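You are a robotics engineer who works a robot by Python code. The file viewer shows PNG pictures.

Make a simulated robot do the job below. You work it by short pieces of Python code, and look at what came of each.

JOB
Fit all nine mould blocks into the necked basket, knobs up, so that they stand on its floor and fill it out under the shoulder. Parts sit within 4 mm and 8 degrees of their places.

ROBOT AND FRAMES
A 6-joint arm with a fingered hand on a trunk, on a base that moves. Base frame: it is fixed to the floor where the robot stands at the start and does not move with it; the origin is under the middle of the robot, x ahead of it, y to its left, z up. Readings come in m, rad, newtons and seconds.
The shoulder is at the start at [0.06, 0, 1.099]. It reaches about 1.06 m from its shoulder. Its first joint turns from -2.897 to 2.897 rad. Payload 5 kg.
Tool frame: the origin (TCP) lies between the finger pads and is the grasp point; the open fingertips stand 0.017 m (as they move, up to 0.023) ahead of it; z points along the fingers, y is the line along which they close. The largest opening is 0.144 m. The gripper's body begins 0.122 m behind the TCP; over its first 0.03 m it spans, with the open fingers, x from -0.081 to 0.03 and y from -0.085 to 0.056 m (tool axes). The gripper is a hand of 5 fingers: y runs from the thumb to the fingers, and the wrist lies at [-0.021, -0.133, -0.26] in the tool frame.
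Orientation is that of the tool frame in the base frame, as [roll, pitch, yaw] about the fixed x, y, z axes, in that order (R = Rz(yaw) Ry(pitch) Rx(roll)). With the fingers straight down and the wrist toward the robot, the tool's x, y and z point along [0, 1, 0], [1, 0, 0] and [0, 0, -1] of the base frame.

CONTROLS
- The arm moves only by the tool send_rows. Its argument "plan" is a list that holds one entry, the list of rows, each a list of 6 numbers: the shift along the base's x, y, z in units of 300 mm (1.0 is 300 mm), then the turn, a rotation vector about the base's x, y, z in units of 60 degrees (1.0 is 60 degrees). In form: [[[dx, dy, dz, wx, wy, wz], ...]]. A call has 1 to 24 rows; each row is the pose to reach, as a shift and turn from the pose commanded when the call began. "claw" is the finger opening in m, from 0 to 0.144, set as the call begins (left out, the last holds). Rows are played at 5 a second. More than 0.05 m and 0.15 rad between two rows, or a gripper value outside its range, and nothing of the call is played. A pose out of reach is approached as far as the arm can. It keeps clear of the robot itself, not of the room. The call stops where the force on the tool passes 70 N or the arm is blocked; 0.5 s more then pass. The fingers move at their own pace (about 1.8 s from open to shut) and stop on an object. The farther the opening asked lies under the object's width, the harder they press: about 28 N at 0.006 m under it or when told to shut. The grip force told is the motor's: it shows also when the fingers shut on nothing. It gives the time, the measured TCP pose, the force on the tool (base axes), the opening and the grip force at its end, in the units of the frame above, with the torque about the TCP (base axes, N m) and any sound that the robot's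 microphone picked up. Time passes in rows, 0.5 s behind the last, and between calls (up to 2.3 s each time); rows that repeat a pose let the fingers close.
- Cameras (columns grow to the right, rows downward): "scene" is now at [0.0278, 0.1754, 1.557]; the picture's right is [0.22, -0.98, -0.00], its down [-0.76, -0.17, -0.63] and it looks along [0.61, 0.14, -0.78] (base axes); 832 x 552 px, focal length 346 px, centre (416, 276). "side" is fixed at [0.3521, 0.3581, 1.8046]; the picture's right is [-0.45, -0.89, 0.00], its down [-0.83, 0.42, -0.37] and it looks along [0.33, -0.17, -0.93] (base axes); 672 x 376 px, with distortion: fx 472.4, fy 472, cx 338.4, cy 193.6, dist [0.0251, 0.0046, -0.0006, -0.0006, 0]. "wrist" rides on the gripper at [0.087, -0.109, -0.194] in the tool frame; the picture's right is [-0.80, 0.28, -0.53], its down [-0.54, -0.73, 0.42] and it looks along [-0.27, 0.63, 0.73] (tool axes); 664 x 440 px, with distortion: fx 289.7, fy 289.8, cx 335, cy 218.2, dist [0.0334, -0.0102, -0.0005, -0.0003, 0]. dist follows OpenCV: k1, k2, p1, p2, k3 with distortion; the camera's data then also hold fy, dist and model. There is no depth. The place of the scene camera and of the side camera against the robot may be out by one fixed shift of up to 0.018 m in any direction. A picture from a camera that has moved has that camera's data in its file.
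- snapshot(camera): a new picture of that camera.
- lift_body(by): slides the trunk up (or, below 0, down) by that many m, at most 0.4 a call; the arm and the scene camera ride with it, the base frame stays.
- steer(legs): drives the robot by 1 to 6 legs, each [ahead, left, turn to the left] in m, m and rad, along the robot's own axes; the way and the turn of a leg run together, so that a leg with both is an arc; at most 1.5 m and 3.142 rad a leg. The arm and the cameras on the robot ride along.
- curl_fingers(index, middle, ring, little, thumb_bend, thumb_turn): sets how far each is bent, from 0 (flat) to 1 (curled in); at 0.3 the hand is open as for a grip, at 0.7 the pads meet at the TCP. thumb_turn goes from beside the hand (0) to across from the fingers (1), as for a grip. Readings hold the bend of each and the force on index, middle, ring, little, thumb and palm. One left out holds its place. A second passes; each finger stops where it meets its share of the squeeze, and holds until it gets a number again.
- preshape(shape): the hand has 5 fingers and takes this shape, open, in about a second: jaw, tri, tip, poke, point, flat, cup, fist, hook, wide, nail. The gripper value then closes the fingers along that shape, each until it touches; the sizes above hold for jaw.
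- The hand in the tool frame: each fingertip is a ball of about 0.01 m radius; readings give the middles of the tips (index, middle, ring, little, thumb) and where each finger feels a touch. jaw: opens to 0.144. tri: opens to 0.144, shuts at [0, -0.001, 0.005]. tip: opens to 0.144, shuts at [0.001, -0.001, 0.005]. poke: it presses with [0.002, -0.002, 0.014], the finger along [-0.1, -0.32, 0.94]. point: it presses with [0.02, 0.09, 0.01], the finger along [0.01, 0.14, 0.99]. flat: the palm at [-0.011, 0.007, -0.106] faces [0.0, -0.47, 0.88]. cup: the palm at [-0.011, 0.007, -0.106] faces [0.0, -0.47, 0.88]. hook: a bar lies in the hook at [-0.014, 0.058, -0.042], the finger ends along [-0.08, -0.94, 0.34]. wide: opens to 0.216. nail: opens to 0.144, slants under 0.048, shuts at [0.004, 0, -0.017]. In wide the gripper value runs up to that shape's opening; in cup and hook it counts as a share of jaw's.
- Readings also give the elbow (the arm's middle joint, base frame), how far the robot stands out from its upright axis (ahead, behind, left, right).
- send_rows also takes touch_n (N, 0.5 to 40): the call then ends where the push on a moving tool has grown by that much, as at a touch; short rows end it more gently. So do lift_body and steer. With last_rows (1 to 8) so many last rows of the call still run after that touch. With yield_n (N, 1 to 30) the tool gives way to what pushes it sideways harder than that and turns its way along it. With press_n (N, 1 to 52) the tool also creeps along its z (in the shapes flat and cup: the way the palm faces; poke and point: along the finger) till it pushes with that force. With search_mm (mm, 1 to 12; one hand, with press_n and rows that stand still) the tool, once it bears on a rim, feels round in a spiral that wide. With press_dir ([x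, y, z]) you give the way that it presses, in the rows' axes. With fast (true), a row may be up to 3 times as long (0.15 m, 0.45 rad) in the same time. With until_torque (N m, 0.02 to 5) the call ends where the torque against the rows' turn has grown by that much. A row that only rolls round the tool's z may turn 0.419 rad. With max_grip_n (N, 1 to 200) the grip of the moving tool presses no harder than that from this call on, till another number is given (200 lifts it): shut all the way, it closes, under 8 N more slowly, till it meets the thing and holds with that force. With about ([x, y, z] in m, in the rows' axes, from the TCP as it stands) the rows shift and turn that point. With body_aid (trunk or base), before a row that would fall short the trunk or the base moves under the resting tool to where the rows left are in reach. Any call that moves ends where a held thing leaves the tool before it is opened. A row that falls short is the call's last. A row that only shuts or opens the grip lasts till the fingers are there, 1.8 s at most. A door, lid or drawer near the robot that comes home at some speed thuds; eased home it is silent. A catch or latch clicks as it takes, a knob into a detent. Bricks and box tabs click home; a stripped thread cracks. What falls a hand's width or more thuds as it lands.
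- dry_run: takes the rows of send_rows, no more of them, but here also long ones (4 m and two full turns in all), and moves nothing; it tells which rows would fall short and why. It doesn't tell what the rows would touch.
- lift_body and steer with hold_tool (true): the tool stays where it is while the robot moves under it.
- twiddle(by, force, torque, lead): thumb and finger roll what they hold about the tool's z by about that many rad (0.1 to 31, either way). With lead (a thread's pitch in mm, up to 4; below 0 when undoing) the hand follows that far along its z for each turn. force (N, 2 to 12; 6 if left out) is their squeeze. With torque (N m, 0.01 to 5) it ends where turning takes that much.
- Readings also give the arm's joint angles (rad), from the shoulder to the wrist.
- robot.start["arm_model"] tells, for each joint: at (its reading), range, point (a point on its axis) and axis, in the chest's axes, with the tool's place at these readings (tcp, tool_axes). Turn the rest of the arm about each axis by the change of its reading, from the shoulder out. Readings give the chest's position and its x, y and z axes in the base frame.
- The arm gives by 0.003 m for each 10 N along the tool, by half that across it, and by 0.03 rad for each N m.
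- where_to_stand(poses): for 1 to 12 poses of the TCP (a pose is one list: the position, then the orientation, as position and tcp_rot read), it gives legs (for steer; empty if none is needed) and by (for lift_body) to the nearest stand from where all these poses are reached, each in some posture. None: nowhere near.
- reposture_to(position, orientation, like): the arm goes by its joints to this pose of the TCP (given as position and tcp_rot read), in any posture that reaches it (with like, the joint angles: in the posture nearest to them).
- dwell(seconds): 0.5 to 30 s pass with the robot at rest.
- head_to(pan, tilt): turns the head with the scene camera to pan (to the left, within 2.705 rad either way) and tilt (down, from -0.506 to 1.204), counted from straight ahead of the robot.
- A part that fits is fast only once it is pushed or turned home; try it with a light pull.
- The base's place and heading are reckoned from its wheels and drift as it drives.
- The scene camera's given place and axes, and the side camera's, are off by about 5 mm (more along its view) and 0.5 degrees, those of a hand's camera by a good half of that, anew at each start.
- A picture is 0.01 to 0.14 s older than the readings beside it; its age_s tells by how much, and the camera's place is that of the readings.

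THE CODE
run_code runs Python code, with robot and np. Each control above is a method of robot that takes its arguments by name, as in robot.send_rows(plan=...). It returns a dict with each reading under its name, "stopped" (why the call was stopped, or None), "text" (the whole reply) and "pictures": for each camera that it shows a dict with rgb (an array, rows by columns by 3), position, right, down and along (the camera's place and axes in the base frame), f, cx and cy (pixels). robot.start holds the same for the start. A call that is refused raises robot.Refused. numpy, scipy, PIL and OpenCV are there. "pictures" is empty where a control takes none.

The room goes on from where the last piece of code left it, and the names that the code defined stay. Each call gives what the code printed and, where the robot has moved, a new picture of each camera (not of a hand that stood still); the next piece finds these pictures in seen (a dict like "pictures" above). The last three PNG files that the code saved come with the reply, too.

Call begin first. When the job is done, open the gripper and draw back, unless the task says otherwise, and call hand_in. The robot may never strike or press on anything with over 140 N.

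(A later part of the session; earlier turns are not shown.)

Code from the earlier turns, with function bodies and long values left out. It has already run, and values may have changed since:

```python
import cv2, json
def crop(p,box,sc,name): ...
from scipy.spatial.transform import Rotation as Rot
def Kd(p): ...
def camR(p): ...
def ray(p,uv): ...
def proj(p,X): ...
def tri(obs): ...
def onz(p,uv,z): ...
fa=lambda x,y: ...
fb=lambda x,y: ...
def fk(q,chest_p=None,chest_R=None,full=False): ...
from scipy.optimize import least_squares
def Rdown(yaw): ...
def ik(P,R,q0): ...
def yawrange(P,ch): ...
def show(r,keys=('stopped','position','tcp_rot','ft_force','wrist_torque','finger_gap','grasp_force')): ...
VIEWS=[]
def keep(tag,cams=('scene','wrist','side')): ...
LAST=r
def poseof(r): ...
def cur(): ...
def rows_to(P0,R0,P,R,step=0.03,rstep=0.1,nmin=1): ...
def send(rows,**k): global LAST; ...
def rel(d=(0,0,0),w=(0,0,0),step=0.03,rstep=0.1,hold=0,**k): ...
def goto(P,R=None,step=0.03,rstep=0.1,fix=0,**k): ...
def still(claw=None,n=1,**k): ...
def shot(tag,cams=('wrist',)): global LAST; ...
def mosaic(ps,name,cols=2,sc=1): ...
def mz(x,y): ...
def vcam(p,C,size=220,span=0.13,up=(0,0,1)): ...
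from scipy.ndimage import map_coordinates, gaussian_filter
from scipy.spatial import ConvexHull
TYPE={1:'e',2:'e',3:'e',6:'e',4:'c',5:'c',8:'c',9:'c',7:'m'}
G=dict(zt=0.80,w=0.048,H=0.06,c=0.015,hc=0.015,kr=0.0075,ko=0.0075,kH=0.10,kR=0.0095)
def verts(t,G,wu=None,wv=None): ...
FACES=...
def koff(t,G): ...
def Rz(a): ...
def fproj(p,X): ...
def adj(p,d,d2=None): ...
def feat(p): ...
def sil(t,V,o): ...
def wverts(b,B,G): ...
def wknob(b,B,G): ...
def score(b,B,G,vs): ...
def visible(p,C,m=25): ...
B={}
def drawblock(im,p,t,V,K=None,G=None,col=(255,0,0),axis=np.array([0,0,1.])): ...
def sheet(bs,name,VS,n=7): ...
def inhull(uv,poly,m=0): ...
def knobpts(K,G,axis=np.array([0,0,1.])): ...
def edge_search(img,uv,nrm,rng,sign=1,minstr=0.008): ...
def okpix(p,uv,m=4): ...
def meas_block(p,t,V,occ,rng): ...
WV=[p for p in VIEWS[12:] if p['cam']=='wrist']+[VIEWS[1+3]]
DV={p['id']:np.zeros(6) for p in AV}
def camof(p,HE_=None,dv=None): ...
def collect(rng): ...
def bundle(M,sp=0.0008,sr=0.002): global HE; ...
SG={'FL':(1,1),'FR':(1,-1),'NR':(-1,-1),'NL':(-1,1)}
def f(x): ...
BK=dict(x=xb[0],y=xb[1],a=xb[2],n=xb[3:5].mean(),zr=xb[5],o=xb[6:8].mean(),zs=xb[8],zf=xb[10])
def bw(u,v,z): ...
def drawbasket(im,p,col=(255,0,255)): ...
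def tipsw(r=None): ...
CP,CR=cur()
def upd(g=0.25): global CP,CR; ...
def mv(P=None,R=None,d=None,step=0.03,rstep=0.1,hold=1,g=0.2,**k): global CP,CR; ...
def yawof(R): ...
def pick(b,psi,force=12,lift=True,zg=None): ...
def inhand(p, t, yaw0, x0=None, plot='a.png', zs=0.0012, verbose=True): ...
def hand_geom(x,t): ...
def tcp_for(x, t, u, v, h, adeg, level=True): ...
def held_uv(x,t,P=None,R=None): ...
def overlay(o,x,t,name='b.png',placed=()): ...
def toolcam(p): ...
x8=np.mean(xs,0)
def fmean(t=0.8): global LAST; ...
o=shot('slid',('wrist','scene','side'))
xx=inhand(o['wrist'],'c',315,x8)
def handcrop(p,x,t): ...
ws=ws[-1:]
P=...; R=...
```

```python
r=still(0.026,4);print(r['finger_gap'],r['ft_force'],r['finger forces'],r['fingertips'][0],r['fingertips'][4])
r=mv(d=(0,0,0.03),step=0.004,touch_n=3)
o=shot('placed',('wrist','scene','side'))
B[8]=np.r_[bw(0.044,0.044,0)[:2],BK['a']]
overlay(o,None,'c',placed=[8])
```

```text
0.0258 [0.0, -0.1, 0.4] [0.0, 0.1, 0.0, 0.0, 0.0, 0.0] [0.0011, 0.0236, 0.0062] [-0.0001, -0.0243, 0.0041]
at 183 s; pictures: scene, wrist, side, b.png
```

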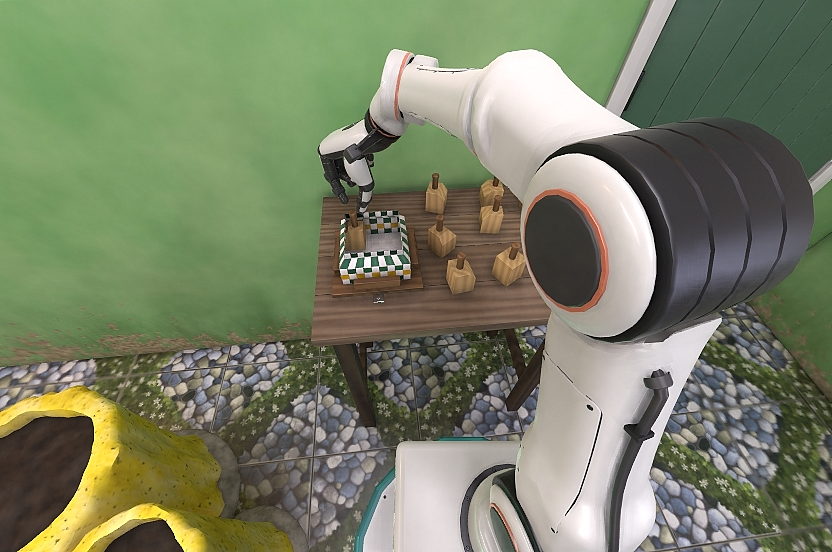

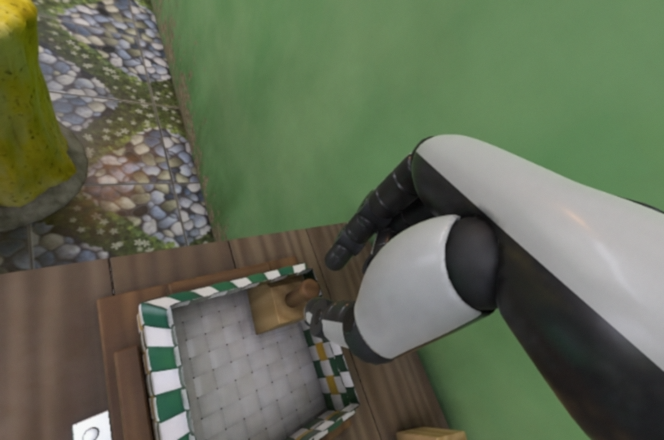

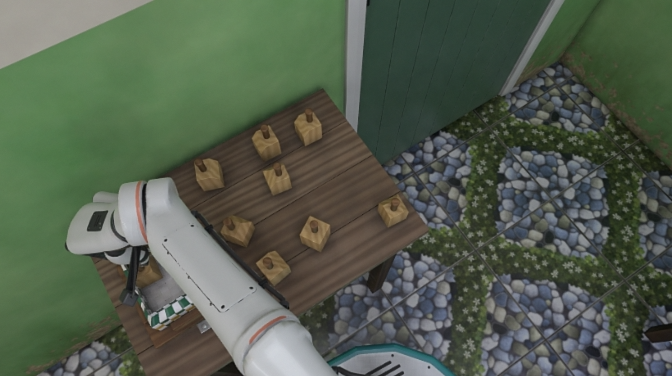

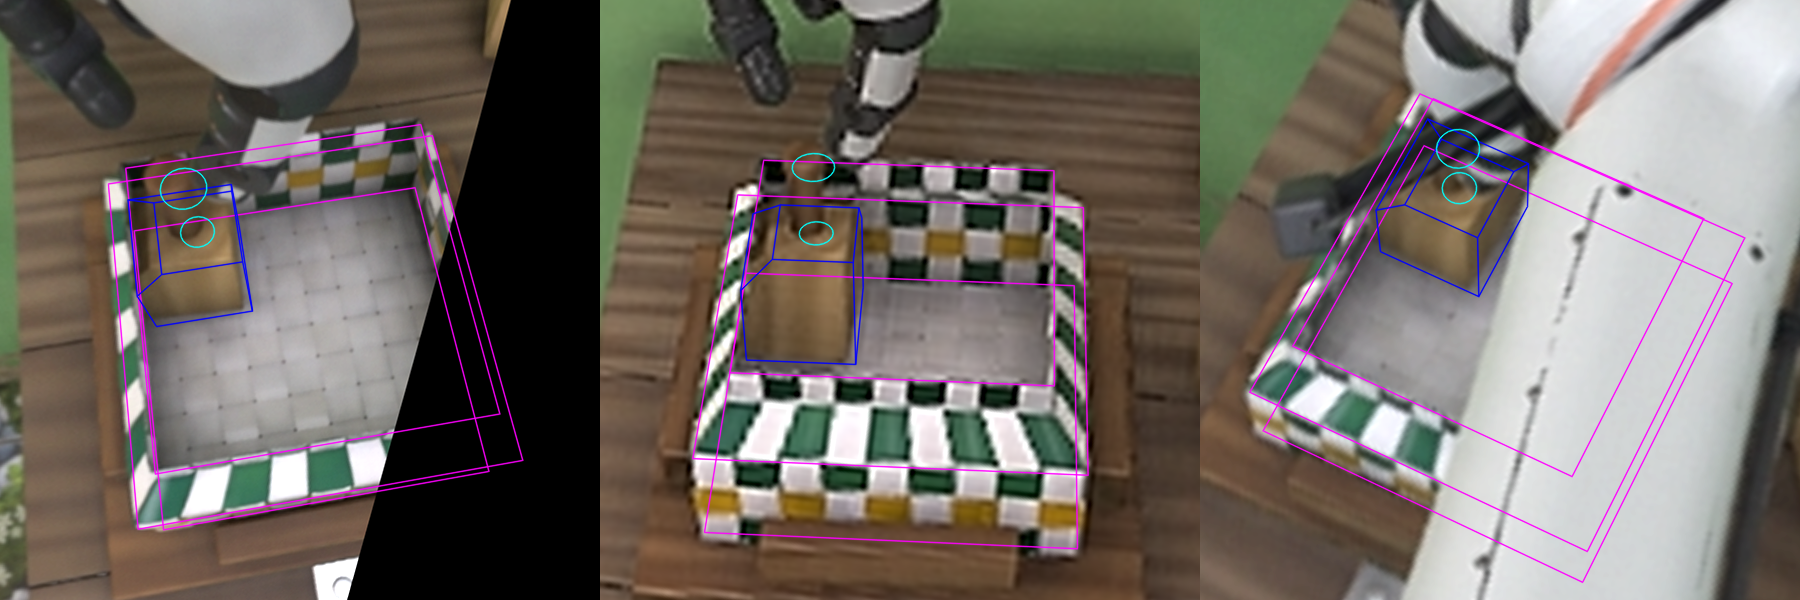

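```python
INB=[8]
def gof(b): 
    g=dict(G); 
    if b in INB: g['zt']=BK['zf']
    return g
def featB(p):
    if 'Bf' not in p:
        a=gaussian_filter(p['rgb'].astype(np.float32),(0.5,0.5,0));p['Bf']=(a[...,1]-a[...,0])/(a[...,1]+a[...,0]+30)
        p['Kf']=(a[...,1]-0.75*a[...,0])/100     # knobs are redder than the blocks
        p['Lg']=np.log(a.mean(2)+5)
    return p['Bf']
def to_b(X): return (np.atleast_2d(X)-[BK['x'],BK['y'],0])@Rz(BK['a'])
def thru_neck(X,o,m=0.003):
    Xb=to_b(X);ob=to_b(o)[0];ok=np.ones(len(Xb),bool)
    for z in(BK['zr'],BK['zr']-0.011):
        t=(z-Xb[:,2])/(ob[2]-Xb[:,2]);Q=Xb+t[:,None]*(ob-Xb);ok&=(t<0)|(np.abs(Q[:,:2]).max(1)<BK['n']-m)
    return ok
def hit_poly(X,o,t,V,m=0.0):
    D=o-X;t0=np.full(len(X),1e-4);t1=np.ones(len(X))
    for f in FACES[t]:
        n=np.cross(V[f[1]]-V[f[0]],V[f[2]]-V[f[1]]);n/=np.linalg.norm(n);a=(X-V[f[0]])@n-m;b=D@n
        with np.errstate(divide='ignore',invalid='ignore'): tt=-a/b
        t1=np.where(b>0,np.minimum(t1,tt),t1);t0=np.where(b<0,np.maximum(t0,tt),t0)
    return t0<t1
def basket_pts(q,bk):
    # outline points of the basket against the wood: (ring, side, fraction)
    S=list(SG.values());X=np.array([[a*h,b*h,z] for h,z in((bk['n'],bk['zr']),(bk['o'],bk['zs']),(bk['o'],bk['zf'])) for a,b in S])@Rz(bk['a']).T+[bk['x'],bk['y'],0]
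    return X
def meas_basket(q,rng,extra=()):
    featB(q);X=basket_pts(q,BK);uvV=fproj(q,X);hull=list(ConvexHull(uvV).vertices);cen=uvV.mean(0);out=[]
    occ=[fproj(q,x) for b in B for x in ([] if b in INB else [wverts(b,B,G)])+[knobpts(wknob(b,B,gof(b)),G)] if np.linalg.norm(B[b][:2]-[BK['x'],BK['y']])<0.22]+list(extra)
    for a,b in zip(hull,hull[1:]+hull[:1]):
        if a//4!=b//4 or a>=8: continue
        L=np.linalg.norm(uvV[b]-uvV[a]);n=int(L/3);f=np.linspace(.04,.96,n);uv=fproj(q,X[a]+f[:,None]*(X[b]-X[a]));d=(uvV[b]-uvV[a])/L;nr=np.array([-d[1],d[0]])
        if nr@(uv.mean(0)-cen)<0:nr=-nr
        ok=okpix(q,uv,5)
        for o_ in occ: ok&=~inhull(uv,o_,3)
        m,k=edge_search(q['Bf'],uv,np.tile(nr,(n,1)),rng,1,0.012);ok&=k
        out+=[(a,b,f[j],*m[j],*nr) for j in np.where(ok)[0]]
    return np.array(out).reshape(-1,7)
def lres(q,V,m):
    a=V[m[:,0].astype(int)];c=V[m[:,1].astype(int)];return ((fproj(q,a+m[:,2:3]*(c-a))-m[:,3:5])*m[:,5:7]).sum(1)
HM3=np.zeros((440,664),np.uint8)
cv2.fillPoly(HM3,[np.array([(410,145),(435,128),(480,133),(560,172),(664,205),(664,440),(570,440),(520,365),(490,325),(385,370),(345,358),(300,335),(300,295),(320,255),(335,225),(375,185)])],1)
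HM=HM3
def look_pose(psi,z=0.965,d=(0.0,0.0)):
    # TCP such that the basket is in the free left part of the wrist picture
    return bw(0,0,z)+Rz(np.radians(psi))@[0.055+d[0],-0.085+d[1],0],psi
LV=[]
mv((CP[0],CP[1],0.965))
for psi in(50,0,-50):
    P,_=look_pose(psi);mv(P,psi);LV.append(shot('look')['wrist'])
mosaic(LV,'a.png',3)
bv=[VIEWS[i] for i in(18,19,20,21,22,23,24,25,26,33,34)]+LV
KB=['x','y','a','n','zr','o','zs']
for p in bv: DV.setdefault(p['id'],np.zeros(6))
DB={p['id']:DV[p['id']].copy() for p in bv}
for rng in(4,3,2.5):
    Mb=[meas_basket(camof(p,None,DB[p['id']]),rng) for p in bv]
    def f(x):
        bk=dict(BK);bk.update(zip(KB,x[:7]));V=basket_pts(None,bk);R=[]
        for i,p in enumerate(bv):
            d=x[7+6*i:13+6*i];r=lres(camof(p,None,d),V,Mb[i]);R+=[np.sign(r)*np.sqrt(2*0.16*(np.sqrt(1+(r/0.4)**2)-1))/1.2,(d-DV[p['id']])/np.r_[[.0008]*3,[.002]*3]]
        return np.concatenate(R)
    r_=least_squares(f,np.r_[[BK[k] for k in KB],np.concatenate([DB[p['id']] for p in bv])],x_scale=1e-3,max_nfev=8)
    BK.update(zip(KB,r_.x[:7]))
    for i,p in enumerate(bv):DB[p['id']]=r_.x[7+6*i:13+6*i]
    print({k:round(float(v),4) for k,v in BK.items()},np.degrees(BK['a']),[len(m) for m in Mb],np.median(np.abs(r_.fun)))
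```

```text
{'x': 0.6978, 'y': 0.5717, 'a': 0.104, 'n': 0.0638, 'zr': 0.8945, 'o': 0.0755, 'zs': 0.8689, 'zf': 0.8195} 5.9608641844022445 [166, 124, 23, 75, 125, 195, 61, 59, 222, 55, 24, 232, 198, 231] 0.2428674350822958
{'x': 0.6977, 'y': 0.5716, 'a': 0.1037, 'n': 0.0633, 'zr': 0.895, 'o': 0.0755, 'zs': 0.8691, 'zf': 0.8195} 5.943674286637739 [190, 129, 24, 80, 126, 194, 62, 62, 220, 64, 26, 238, 218, 228] 0.23914586369769894
{'x': 0.6976, 'y': 0.5716, 'a': 0.1039, 'n': 0.0632, 'zr': 0.8951, 'o': 0.0754, 'zs': 0.8694, 'zf': 0.8195} 5.950184737517802 [187, 123, 24, 80, 128, 193, 64, 61, 202, 66, 26, 238, 212, 229] 0.2299510274024323
at 191 s; pictures: scene, wrist, side, a.png
```

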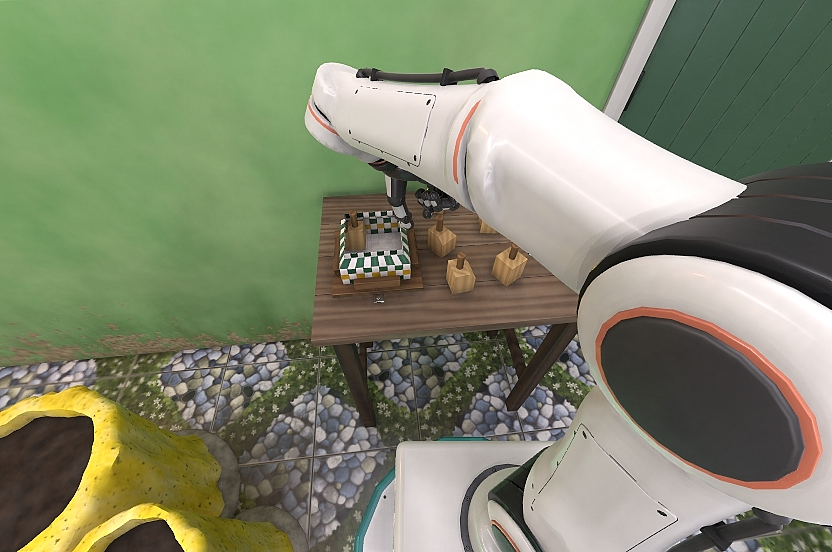

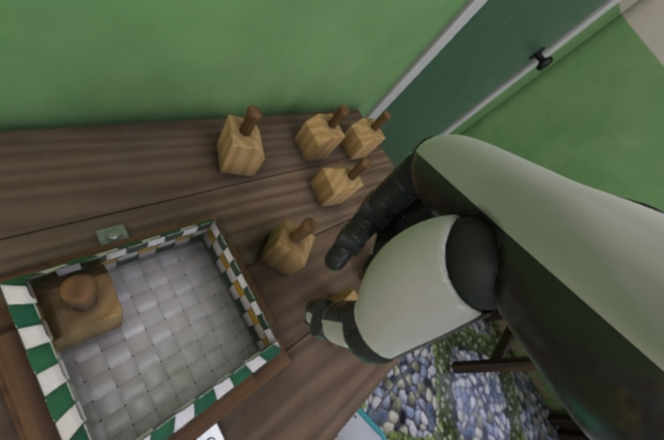

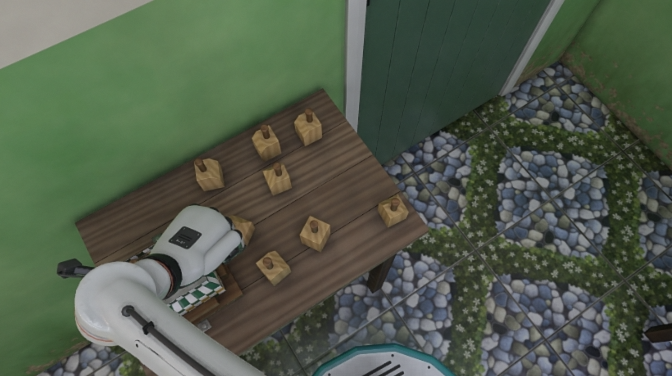

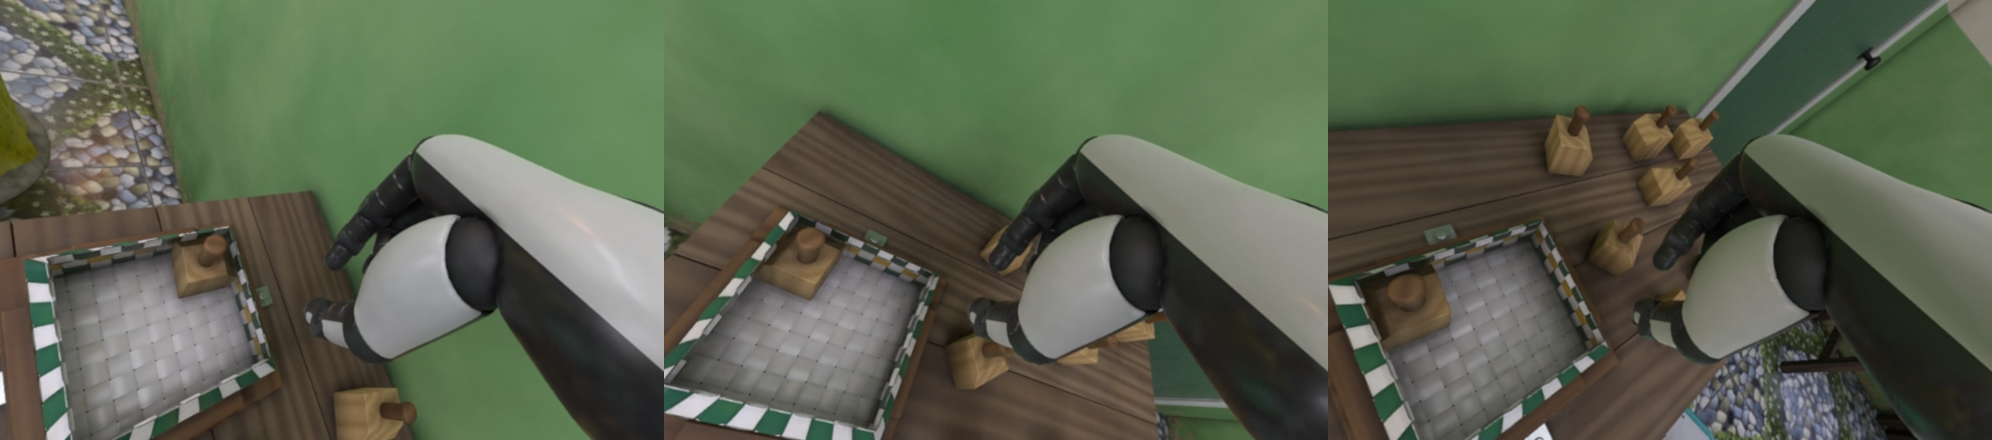

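```python
BS=dict(BK)            # outline model, for registering a view
BK.update(n=0.0595,zr=0.899)
def register(p):
    global BK
    keepBK=BK;BK=BS;d=np.zeros(6)
    try:
        for rng in(4,2.5):
            m=meas_basket(camof(p,None,d),rng);V=basket_pts(None,BS)
            if len(m)<10: break
            d=least_squares(lambda d:np.r_[lres(camof(p,None,d),V,m),d/np.r_[[.001]*3,[.002]*3]*1.0],d,loss='soft_l1',f_scale=0.5,x_scale=1e-3).x
    finally: BK=keepBK
    q=camof(p,None,d);q['d']=d;return q
KZ=np.array([0.0955,0.0975,0.0992,0.100]);KRr=np.array([0.0085,0.0083,0.0073,0.0058])
def occl(X,o,skip=None,bl=None,m=0.0015):
    bad=np.zeros(len(X),bool)
    for c in (INB if bl is None else bl):
        g=gof(c)
        if c!=skip: bad|=hit_poly(X,o,TYPE[c],wverts(c,B,g),0.0)
    return bad
def meas_in(q,b,rng):
    featB(q);g=gof(b);t=TYPE[b];V=wverts(b,B,g);o=q['position'];s_,i_=sil(t,V,o);uvV=fproj(q,V);out=[]
    kn={c:fproj(q,knobpts(wknob(c,B,gof(c)),G)) for c in INB+([b] if b not in INB else [])}
    top=uvV[4:8].mean(0);cen=uvV.mean(0)
    for e in s_+i_:
        istop=min(e)>=4 and max(e)<8
        if e in i_ and not istop: continue
        L=np.linalg.norm(uvV[e[1]]-uvV[e[0]])
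        if L<8: continue
        n=int(L/3);f=np.linspace(2.5/L,1-2.5/L,n);X=V[e[0]]+f[:,None]*(V[e[1]]-V[e[0]]);uv=fproj(q,X);d=(uvV[e[1]]-uvV[e[0]])/L;nr=np.array([-d[1],d[0]])
        if nr@(uv.mean(0)-(top if istop else cen))<0: nr=-nr
        ok=okpix(q,uv)&~occl(X,o,b)
        if b in INB: ok&=thru_neck(X,o)
        for k in kn.values(): ok&=~inhull(uv,k,2.5)
        if e in i_: continue
        if istop and np.abs(to_b(X.mean(0))[0,:2]).max()>0.052: continue
        m,k=edge_search(q['Y'],uv,np.tile(nr,(n,1)),rng,1,0.006);ok&=k
        out+=[(e[0],e[1],f[j],*m[j],*nr) for j in np.where(ok)[0]]
    return np.array(out).reshape(-1,7)
def knob_outline(K,o):
    # outline of the head as seen from o: 3-D offsets from the knob's foot, and outward directions
    v=K+[0,0,0.097]-o;v/=np.linalg.norm(v);e1=np.cross(v,[0.01,0,1]);e1/=np.linalg.norm(e1);e2=np.cross(e1,v)
    th=np.linspace(0,2*np.pi,72,endpoint=False);pts=np.array([[r*np.cos(a),r*np.sin(a),z] for z,r in zip(KZ,KRr) for a in th]);out=[];dirs=[]
    for a in np.radians(np.arange(-10,191,10)):
        dd=np.cos(a)*e1+np.sin(a)*e2;out.append(pts[np.argmax(pts@dd)]);dirs.append(dd)
    for z in(0.064,0.068,0.072,0.076,0.08):
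        for sg in(-1,1):
            X=np.array([0,0,z])+sg*e1*0.0068
            if (0.096-z)*np.hypot(v[0],v[1])>0.007: out.append(X);dirs.append(sg*e1)
    if np.hypot(v[0],v[1])>0.2:
        h=-np.r_[v[:2],0]/np.hypot(v[0],v[1])
        for a in np.radians([-50,-25,0,25,50]): dd=Rz(a)@h;out.append(np.array([0,0,G['H']])+dd*0.0068);dirs.append(dd)
    return np.array(out),np.array(dirs)
def meas_knob(q,b,rng):
    featB(q);K=wknob(b,B,gof(b));off,dr=knob_outline(K,q['position']);X=K+off;uv=fproj(q,X);n=fproj(q,X+dr*.001)-uv;n/=np.linalg.norm(n,axis=1)[:,None]
    ok=okpix(q,uv)
    if b in INB: ok&=thru_neck(X,q['position'],0.002)
    m,k=edge_search(q['Bf'],uv,n,rng,-1,0.004);ok&=k
    return np.c_[off,m,n][ok]
def fit_placed(QS,bl=None,rngs=(6,4,2.5),verbose=True):
    for rng in rngs:
        for b in (bl or INB):
            Me=[meas_in(q,b,rng) for q in QS];Mk=[meas_knob(q,b,min(rng,4)) for q in QS];g=gof(b);x0=B[b].copy()
            def f(x):
                Bx={b:x};V=wverts(b,Bx,g);K=wknob(b,Bx,g)
                return np.concatenate([lres(q,V,m) for q,m in zip(QS,Me)]+[((fproj(q,K+k[:,:3])-k[:,3:5])*k[:,5:7]).sum(1) for q,k in zip(QS,Mk)]+[[(x[2]-x0[2])/0.05]])
            r_=least_squares(f,x0,loss='cauchy',f_scale=0.7,x_scale=[1e-3,1e-3,.02]);B[b]=r_.x
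            if rng==rngs[-1] and verbose: print(b,TYPE[b],'uv',(to_b(np.r_[B[b][:2],0])[0,:2]*1000).round(1),'yaw',np.degrees(B[b][2]-BK['a']).round(1),'n',sum(map(len,Me)),sum(map(len,Mk)),'res',np.median(np.abs(r_.fun)).round(2))
def show_placed(QS,name='b.png',size=620,span=0.15):
    T=[]
    for q in QS:
        v=vcam(q,bw(0,0,0.885),size,span,up=Rz(BK['a'])@[1,0,0]);im=np.clip(255*(v['rgb']/255.)**0.8*1.25,0,255).astype(np.uint8);T.append(im.copy());drawbasket(im,v)
        for b in INB: g=gof(b);drawblock(im,v,TYPE[b],wverts(b,B,g),wknob(b,B,g),G,col=(0,0,255))
        T.append(im)
    mosaic(T[0::2]+T[1::2],name,len(QS))
QS=[register(p) for p in LV];print([q['d']*1000 for q in QS])
B[8]=np.r_[bw(0.047,0.047,0)[:2],BK['a']]
fit_placed(QS);show_placed(QS)
```

```text
[array([-0.1525,  0.1911, -0.1216, -1.2783, -0.3155,  0.599 ]), array([ 0.4159, -0.5246,  0.4864, -1.5914,  0.4472,  0.0309]), array([ 0.4904,  0.6811, -0.1248, -0.6766,  0.1842, -0.2929])]
Traceback (most recent call last):
  File "code28", line 78, in <module>
    fit_placed(QS);show_placed(QS)
    ~~~~~~~~~~^^^^
  File "code28", line 63, in fit_placed
    Me=[meas_in(q,b,rng) for q in QS];Mk=[meas_knob(q,b,min(rng,4)) for q in QS];g=gof(b);x0=B[b].copy()
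        ~~~~~~~^^^^^^^^^
  File "code28", line 37, in meas_in
    m,k=edge_search(q['Y'],uv,np.tile(nr,(n,1)),rng,1,0.006);ok&=k
                    ~^^^^^
KeyError: 'Y'
at 191 s; pictures: none, as the robot has not moved
```

```python
_fB=featB
def featB(p): feat(p); return _fB(p)
fit_placed(QS);show_placed(QS)
```

```text
8 c uv [47.7 47.9] yaw 4.0 n 54 53 res 0.8
at 191 s; pictures: b.png
```

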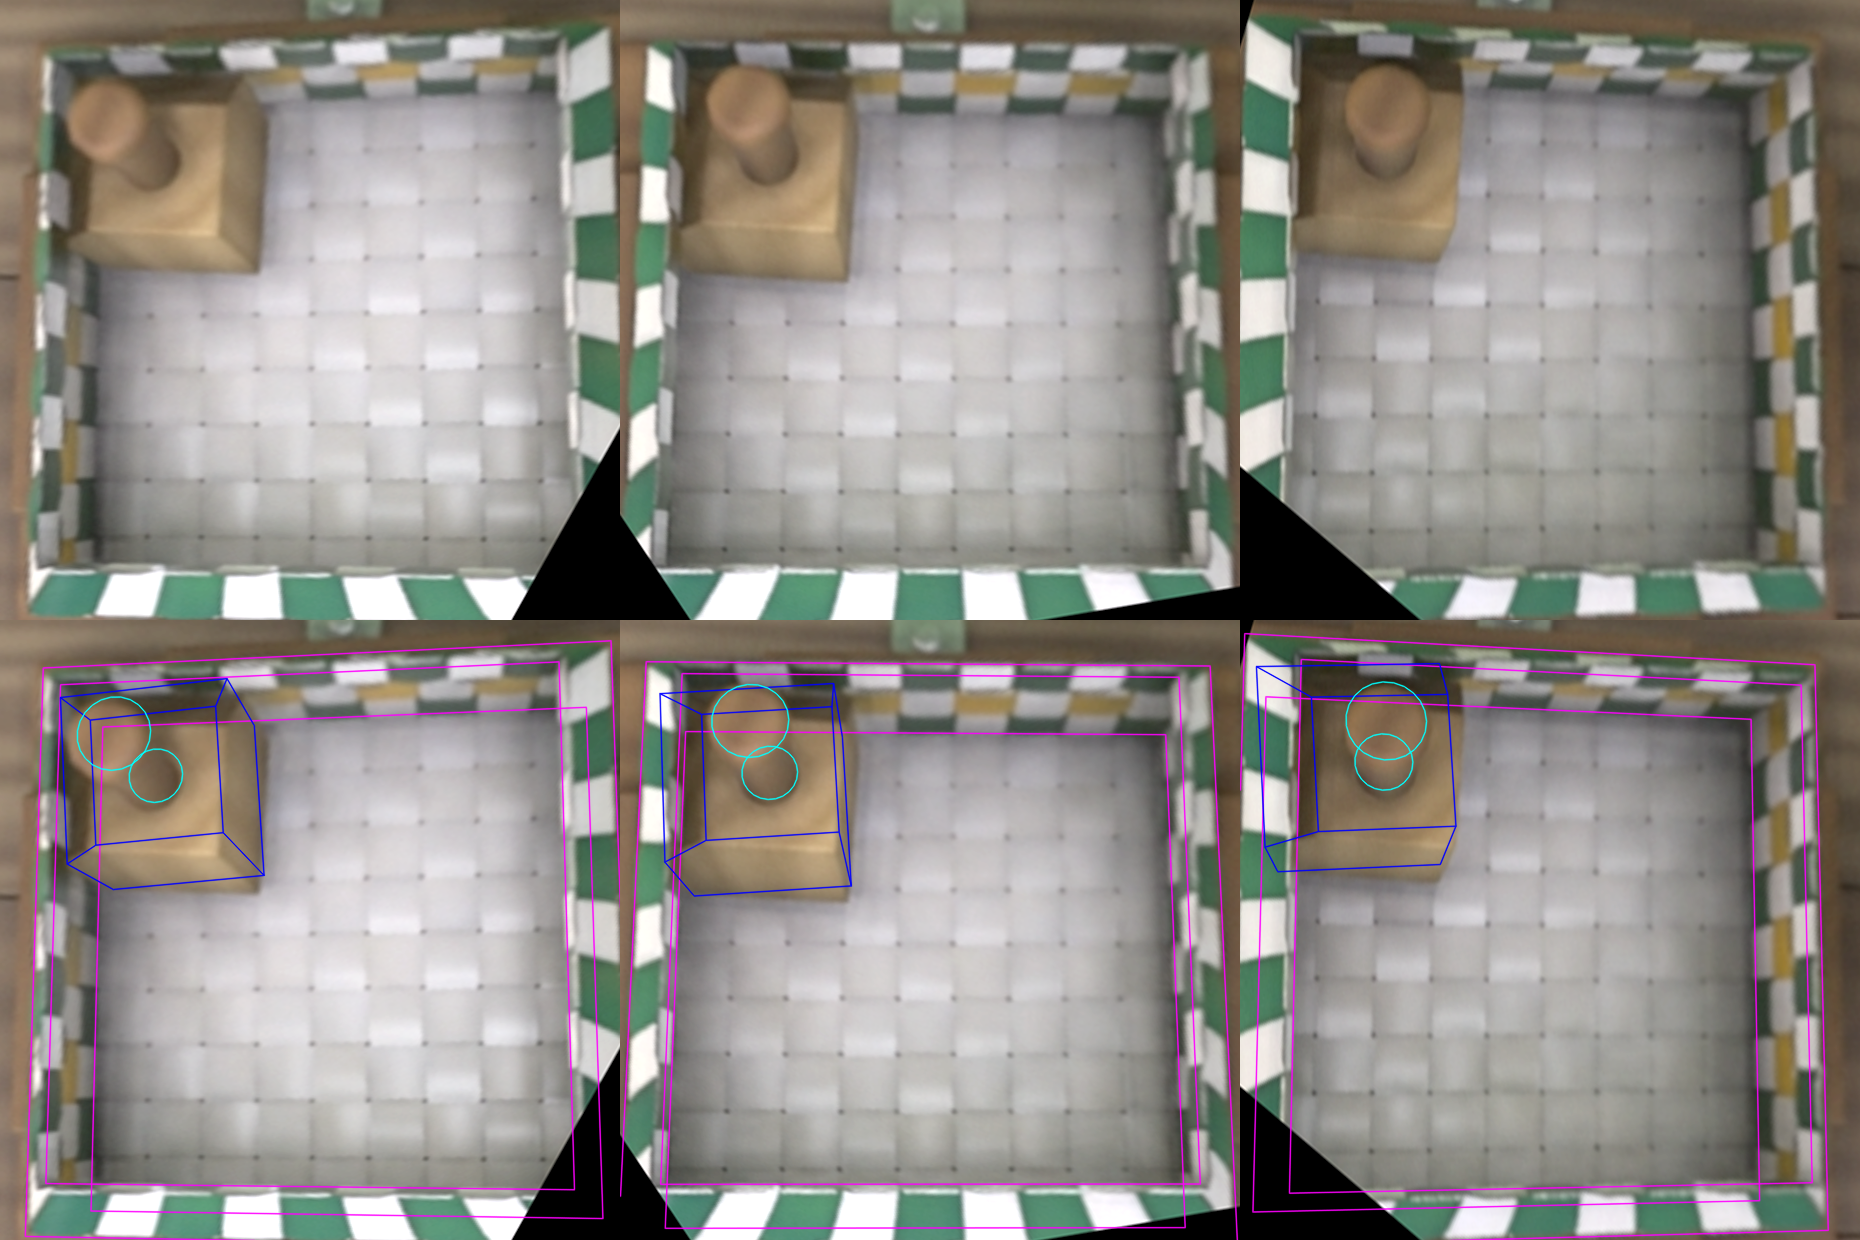

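```python
def featB(p):
    feat(p);_fB(p)
    if 'Cf' not in p:
        a=gaussian_filter(p['rgb'].astype(np.float32),(0.5,0.5,0));p['Cf']=(a[...,0]-a[...,2])/200
    return p['Bf']
import inspect
def meas_in(q,b,rng):
    featB(q);g=gof(b);t=TYPE[b];V=wverts(b,B,g);o=q['position'];s_,i_=sil(t,V,o);uvV=fproj(q,V);out=[]
    kn={c:fproj(q,knobpts(wknob(c,B,gof(c)),G)) for c in INB+([b] if b not in INB else [])}
    cen=uvV.mean(0)
    for e in s_:
        L=np.linalg.norm(uvV[e[1]]-uvV[e[0]])
        if L<8: continue
        n=int(L/3);f=np.linspace(2.5/L,1-2.5/L,n);X=V[e[0]]+f[:,None]*(V[e[1]]-V[e[0]]);uv=fproj(q,X);d=(uvV[e[1]]-uvV[e[0]])/L;nr=np.array([-d[1],d[0]])
        if nr@(uv.mean(0)-cen)<0: nr=-nr
        ok=okpix(q,uv)&~occl(X,o,b)
        if b in INB:
            ok&=thru_neck(X,o)&(np.abs(to_b(X)[:,:2]).max(1)<0.062)
            far=X+(X-o)*((X[:,2]-BK['zf'])/(o[2]-X[:,2]))[:,None]   # what lies behind must be the floor
            ok&=np.abs(to_b(far)[:,:2]).max(1)<0.071
            for c in INB:
                if c!=b: ok&=~hit_poly(far,o,TYPE[c],wverts(c,B,gof(c)),0.002)
        for k in kn.values(): ok&=~inhull(uv,k,2.5)
        m,k=edge_search(q['Cf'] if b in INB else q['Y'],uv,np.tile(nr,(n,1)),rng,1,0.008);ok&=k
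        out+=[(e[0],e[1],f[j],*m[j],*nr) for j in np.where(ok)[0]]
    return np.array(out).reshape(-1,7)
B[8]=np.r_[bw(0.047,0.047,0)[:2],BK['a']]
fit_placed(QS);show_placed(QS)
```

```text
8 c uv [45.3 46.1] yaw -3.3 n 92 29 res 0.39
at 191 s; pictures: b.png
```

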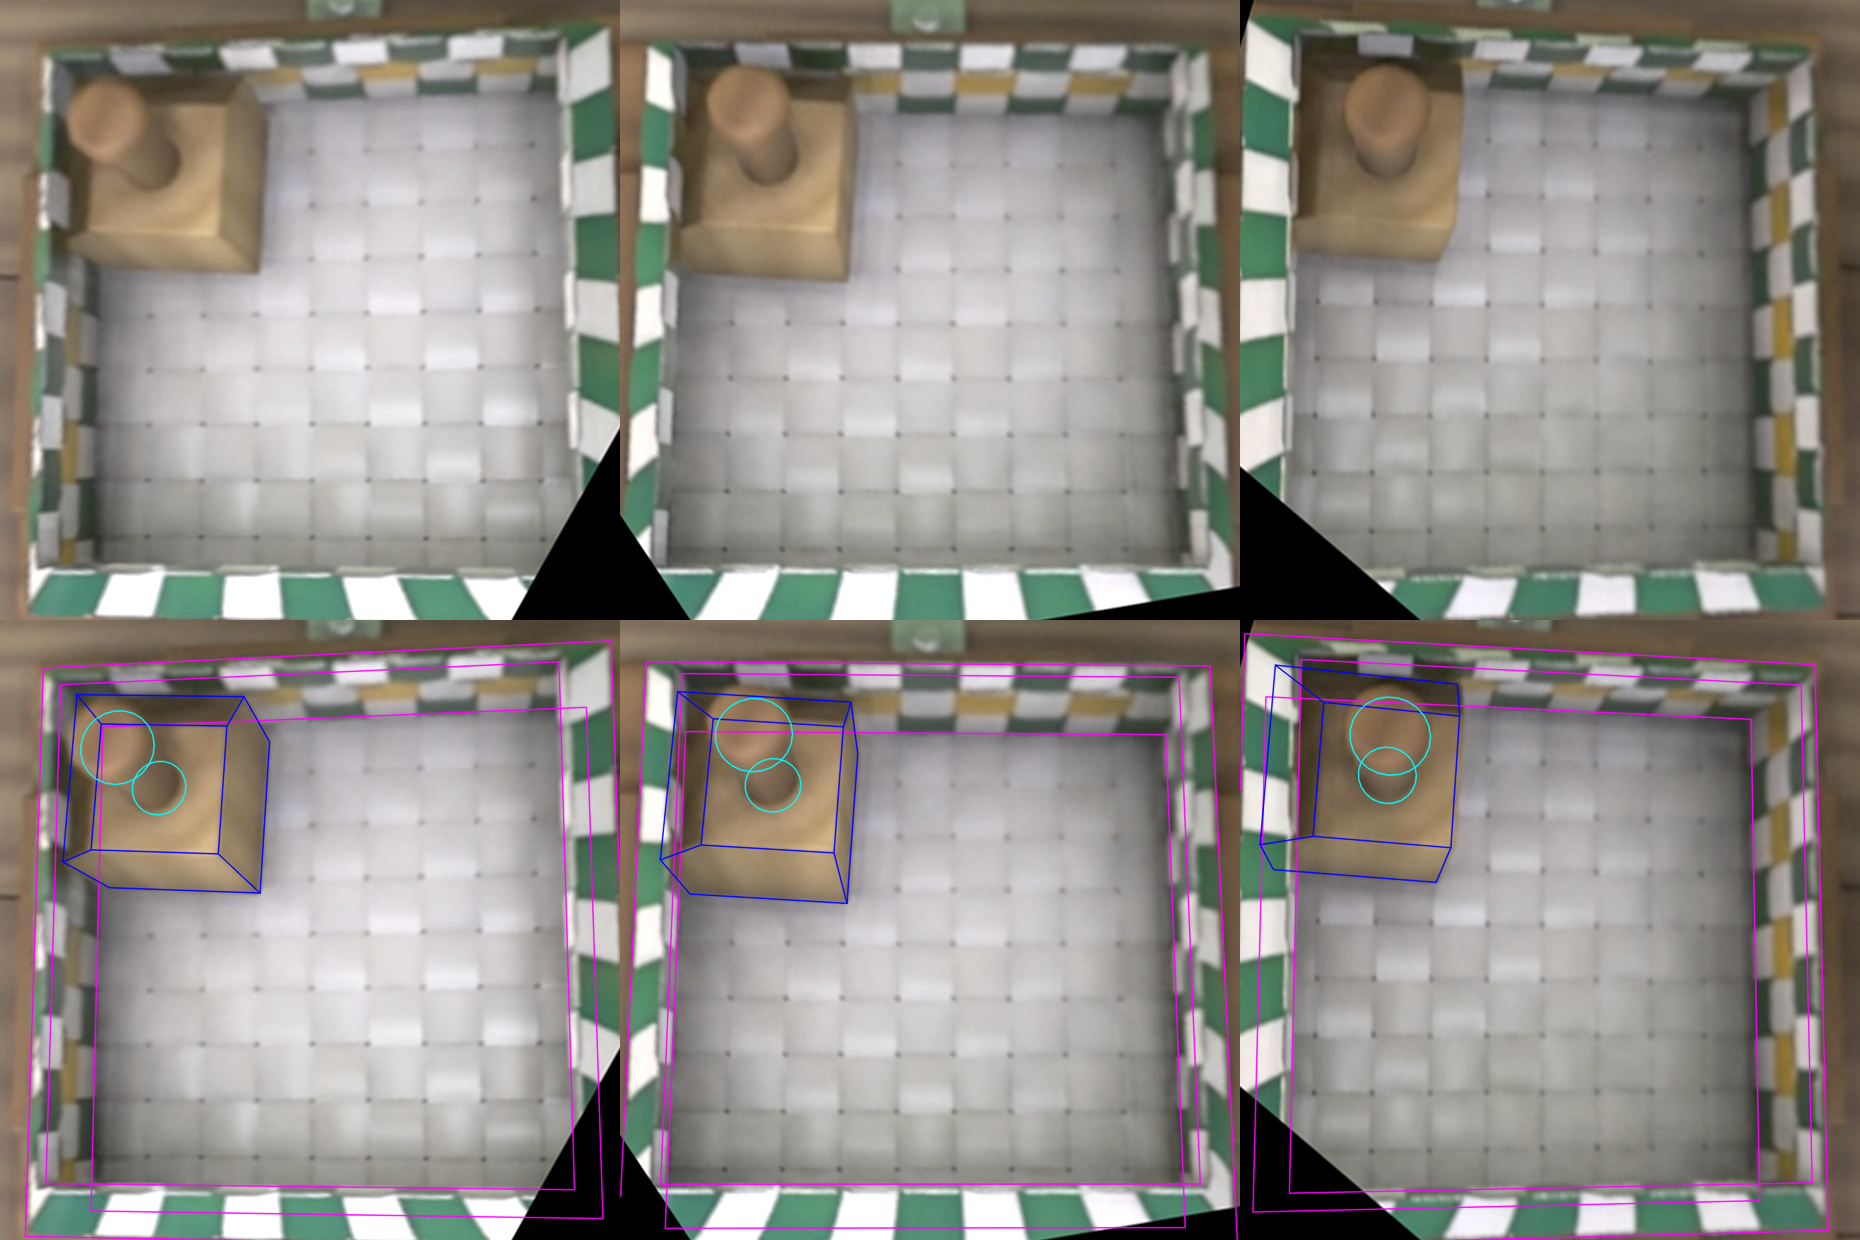

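```python
INB=[];B8=B[8].copy();B[8]=np.array([0.7061,0.107,np.radians(348.2)])
CV=[camof(p) for p in WV if p['id']>=12]
rows=[]
for q in CV:
    for b in B:
        K=wknob(b,B,G)
        if visible(q,K+[0,0,.08],15) and np.linalg.norm(K+[0,0,.08]-q['position'])<0.36:
            k=meas_knob(q,b,3)
            if len(k): rows.append((q,b,k))
def f(x):
    g=dict(G);g['ko']=x[0];R=[]
    for q,b,k in rows:
        off=k[:,:3].copy();hd=off[:,2]>0.09;off[hd,2]+=x[1];off[hd,:2]*=x[2];off[~hd,:2]*=x[3]
        R.append(((fproj(q,wknob(b,B,g)+off)-k[:,3:5])*k[:,5:7]).sum(1))
    return np.concatenate(R)
r_=least_squares(f,[G['ko'],0,1,1],loss='cauchy',f_scale=0.5,x_scale=[1e-3,1e-3,.1,.1]);print(r_.x,len(r_.fun),np.median(np.abs(r_.fun)))
B[8]=B8;INB=[8]
T=[]
for b,v in((3,35),(2,28),(9,13),(4,28),(1,26),(6,34),(5,27),(9,32)):
    p=camof(VIEWS[v]);K=wknob(b,B,G);vc=vcam(p,K+[0,0,0.078],400,0.06);im=np.clip(vc['rgb']*1.5,0,255).astype(np.uint8)
    drawblock(im,vc,TYPE[b],wverts(b,B,G),K,G);T.append(im)
mosaic(T,'a.png',4)
```

```text
[0.0061 0.002  1.0173 1.0329] 1074 0.30324768636235666
at 191 s; pictures: a.png
```

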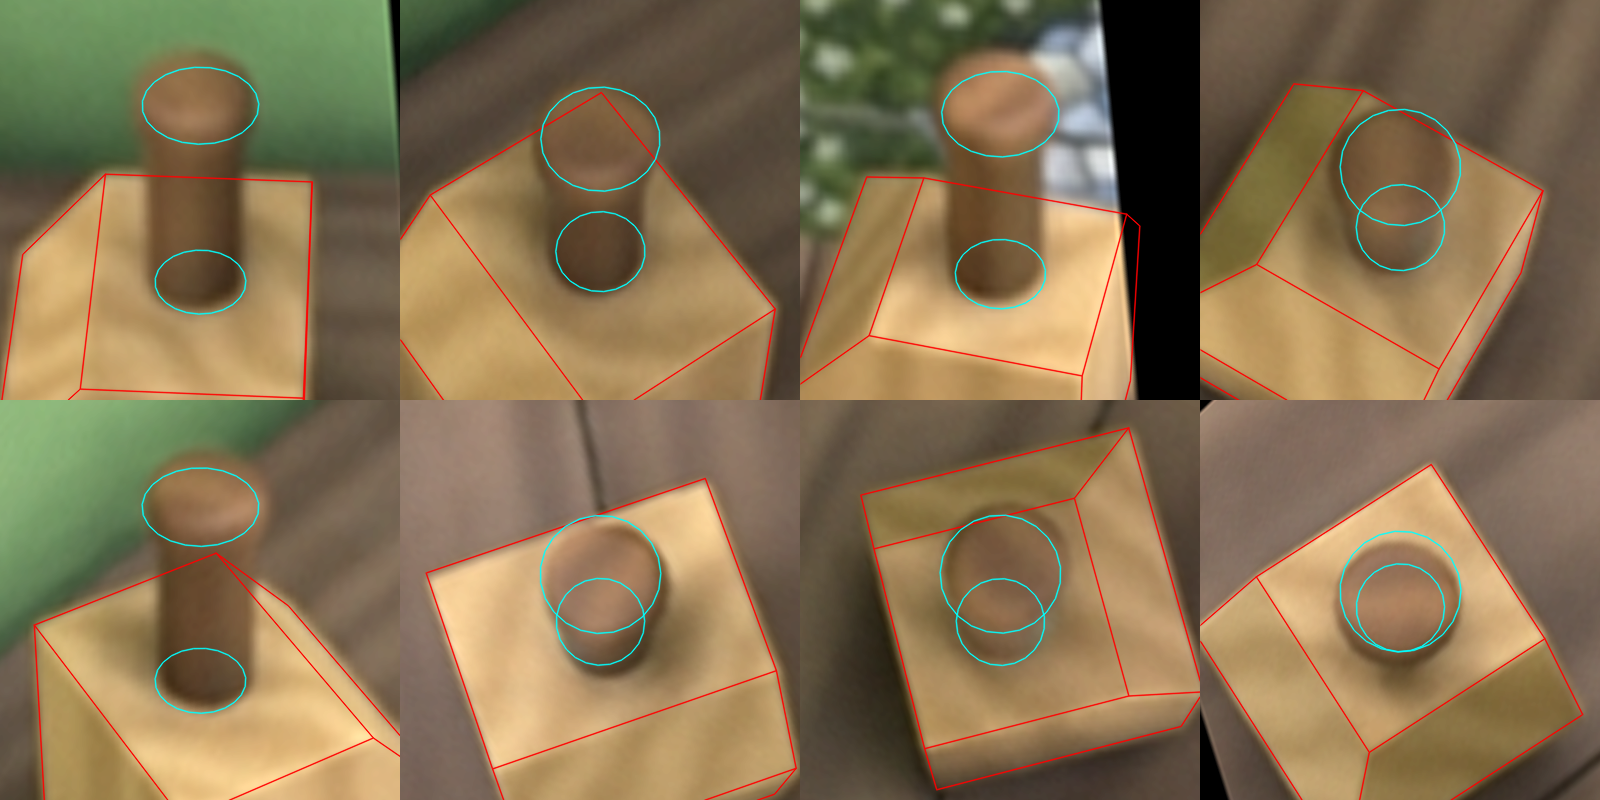

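```python
G['ko']=0.006;G['kH']=0.102;KZ=KZ+0.002
fit_placed(QS)
def free_fit(QS,b):
    Me=[meas_in(q,b,3) for q in QS];Mk=[meas_knob(q,b,4) for q in QS];g=gof(b);t=TYPE[b]
    def f(x):
        R=Rot.from_rotvec([x[4],x[5],0]).as_matrix()@Rz(x[2]);T=np.r_[x[:2],g['zt']+x[3]];V=verts(t,G)@R.T+T;K=R@koff(t,G)+T;Rt=Rot.from_rotvec([x[4],x[5],0]).as_matrix()
        return np.concatenate([lres(q,V,m) for q,m in zip(QS,Me)]+[((fproj(q,K+k[:,:3]@Rt.T)-k[:,3:5])*k[:,5:7]).sum(1) for q,k in zip(QS,Mk)])
    r_=least_squares(f,np.r_[B[b],0,0,0],loss='cauchy',f_scale=0.7,x_scale=[1e-3,1e-3,.02,1e-3,.02,.02]);x=r_.x
    print('free',b,(to_b(np.r_[x[:2],0])[0,:2]*1000).round(1),np.degrees(x[2]-BK['a']).round(1),'dz',(x[3]*1000).round(1),'tilt',np.degrees(x[4:]).round(1),np.median(np.abs(r_.fun)).round(2))
free_fit(QS,8);show_placed(QS,size=500)
```

```text
8 c uv [45.4 45.8] yaw -3.0 n 93 46 res 0.59
free 8 [44.1 45.5] -3.6 dz 7.2 tilt [-0.1  0.3] 0.28
at 191 s; pictures: b.png
```

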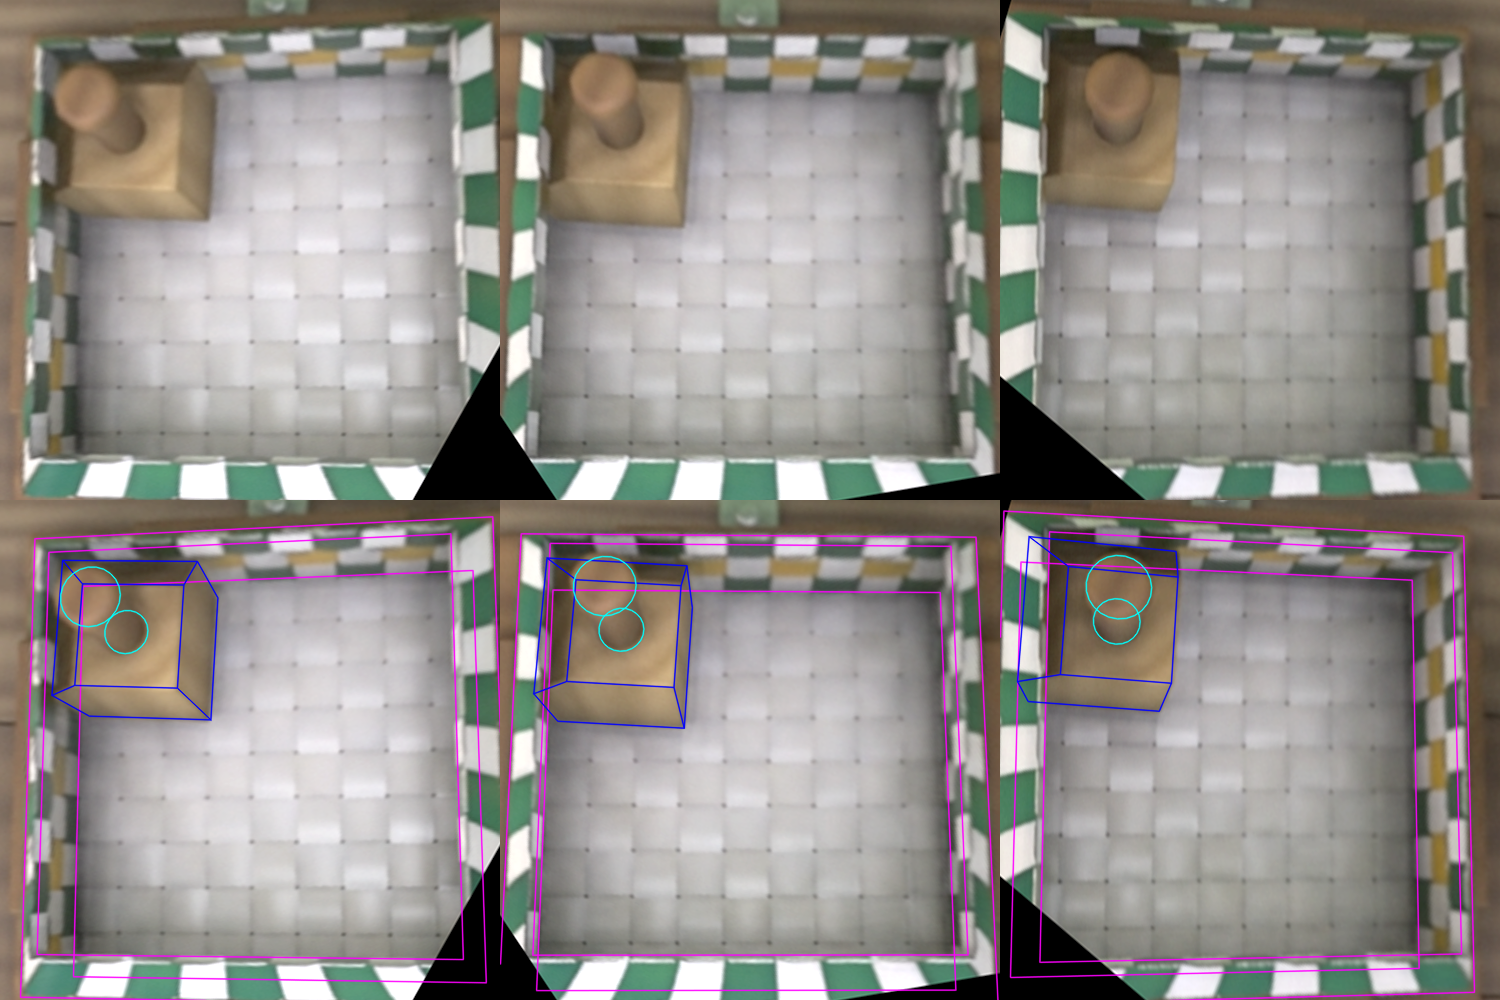

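```python
def ortho(q,z,half=0.08,res=0.00025):
    n=int(2*half/res);a=half-(np.arange(n)+.5)*res;U,Vv=np.meshgrid(a,a,indexing='ij')
    X=np.c_[U.ravel(),Vv.ravel(),np.full(n*n,z)]@Rz(BK['a']).T+[BK['x'],BK['y'],0];uv=fproj(q,X).reshape(n,n,2).astype(np.float32)
    return cv2.remap(q['rgb'],uv[...,0],uv[...,1],cv2.INTER_CUBIC)
QE=[camof(p,None,DB[p['id']]) for p in bv if p['id'] in(18,19,20,22,23,25,26)]+QS
rows=[]
for q in QE:
    featB(q);L=q['rgb'].astype(np.float32).mean(2);Dg=gaussian_filter(L,2.0)-gaussian_filter(L,0.7)
    for i in range(-3,3):
        for j in range(-3,3):
            if q in QS[:0]: pass
            X=bw((i+.5)*0.0162,(j+.5)*0.0162,0.8205)
            if not thru_neck(X[None],q['position'],0.006)[0]: continue
            if q['id']>36 and i>=0 and j>=0: continue
            uv=fproj(q,X)
            if not okpix(q,uv,7)[0]: continue
            u,v=np.round(uv[0]).astype(int);w=Dg[v-4:v+5,u-4:u+5];a,b=np.unravel_index(w.argmax(),w.shape)
            if w.max()<2.5 or min(a,b)==0 or max(a,b)==8: continue
            ww=np.clip(w[a-1:a+2,b-1:b+2]-0.4*w.max(),0,None);rows.append((q,i+.5,j+.5,u-4+b+(ww.sum(0)@[-1,0,1])/ww.sum(),v-4+a+(ww.sum(1)@[-1,0,1])/ww.sum()))
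def f(x): return np.concatenate([fproj(q,Rz(x[2])@[i*x[3],j*x[3],x[4]]+[x[0],x[1],0])[0]-[u,v] for q,i,j,u,v in rows])
r_=least_squares(f,[BK['x'],BK['y'],BK['a'],0.0162,0.8205],loss='cauchy',f_scale=0.5,x_scale=1e-3);print(len(rows),r_.x,np.degrees(r_.x[2]),r_.x[3]*4.5,np.median(np.abs(r_.fun)))
T=[]
for q in (QE[1],QE[4],QE[6],QS[1]):
    im=np.clip(ortho(q,r_.x[4])*1.3,0,255).astype(np.uint8)
    for h in(0.073,):
        k=int((0.08-h)/0.00025);cv2.rectangle(im,(k,k),(640-k,640-k),(255,0,255),1)
    T.append(im)
mosaic(T,'a.png',2)
```

```text
308 [0.6977 0.5718 0.1045 0.0167 0.8158] 5.987897303831327 0.07512970900574181 0.2398559309151942
at 191 s; pictures: a.png
```

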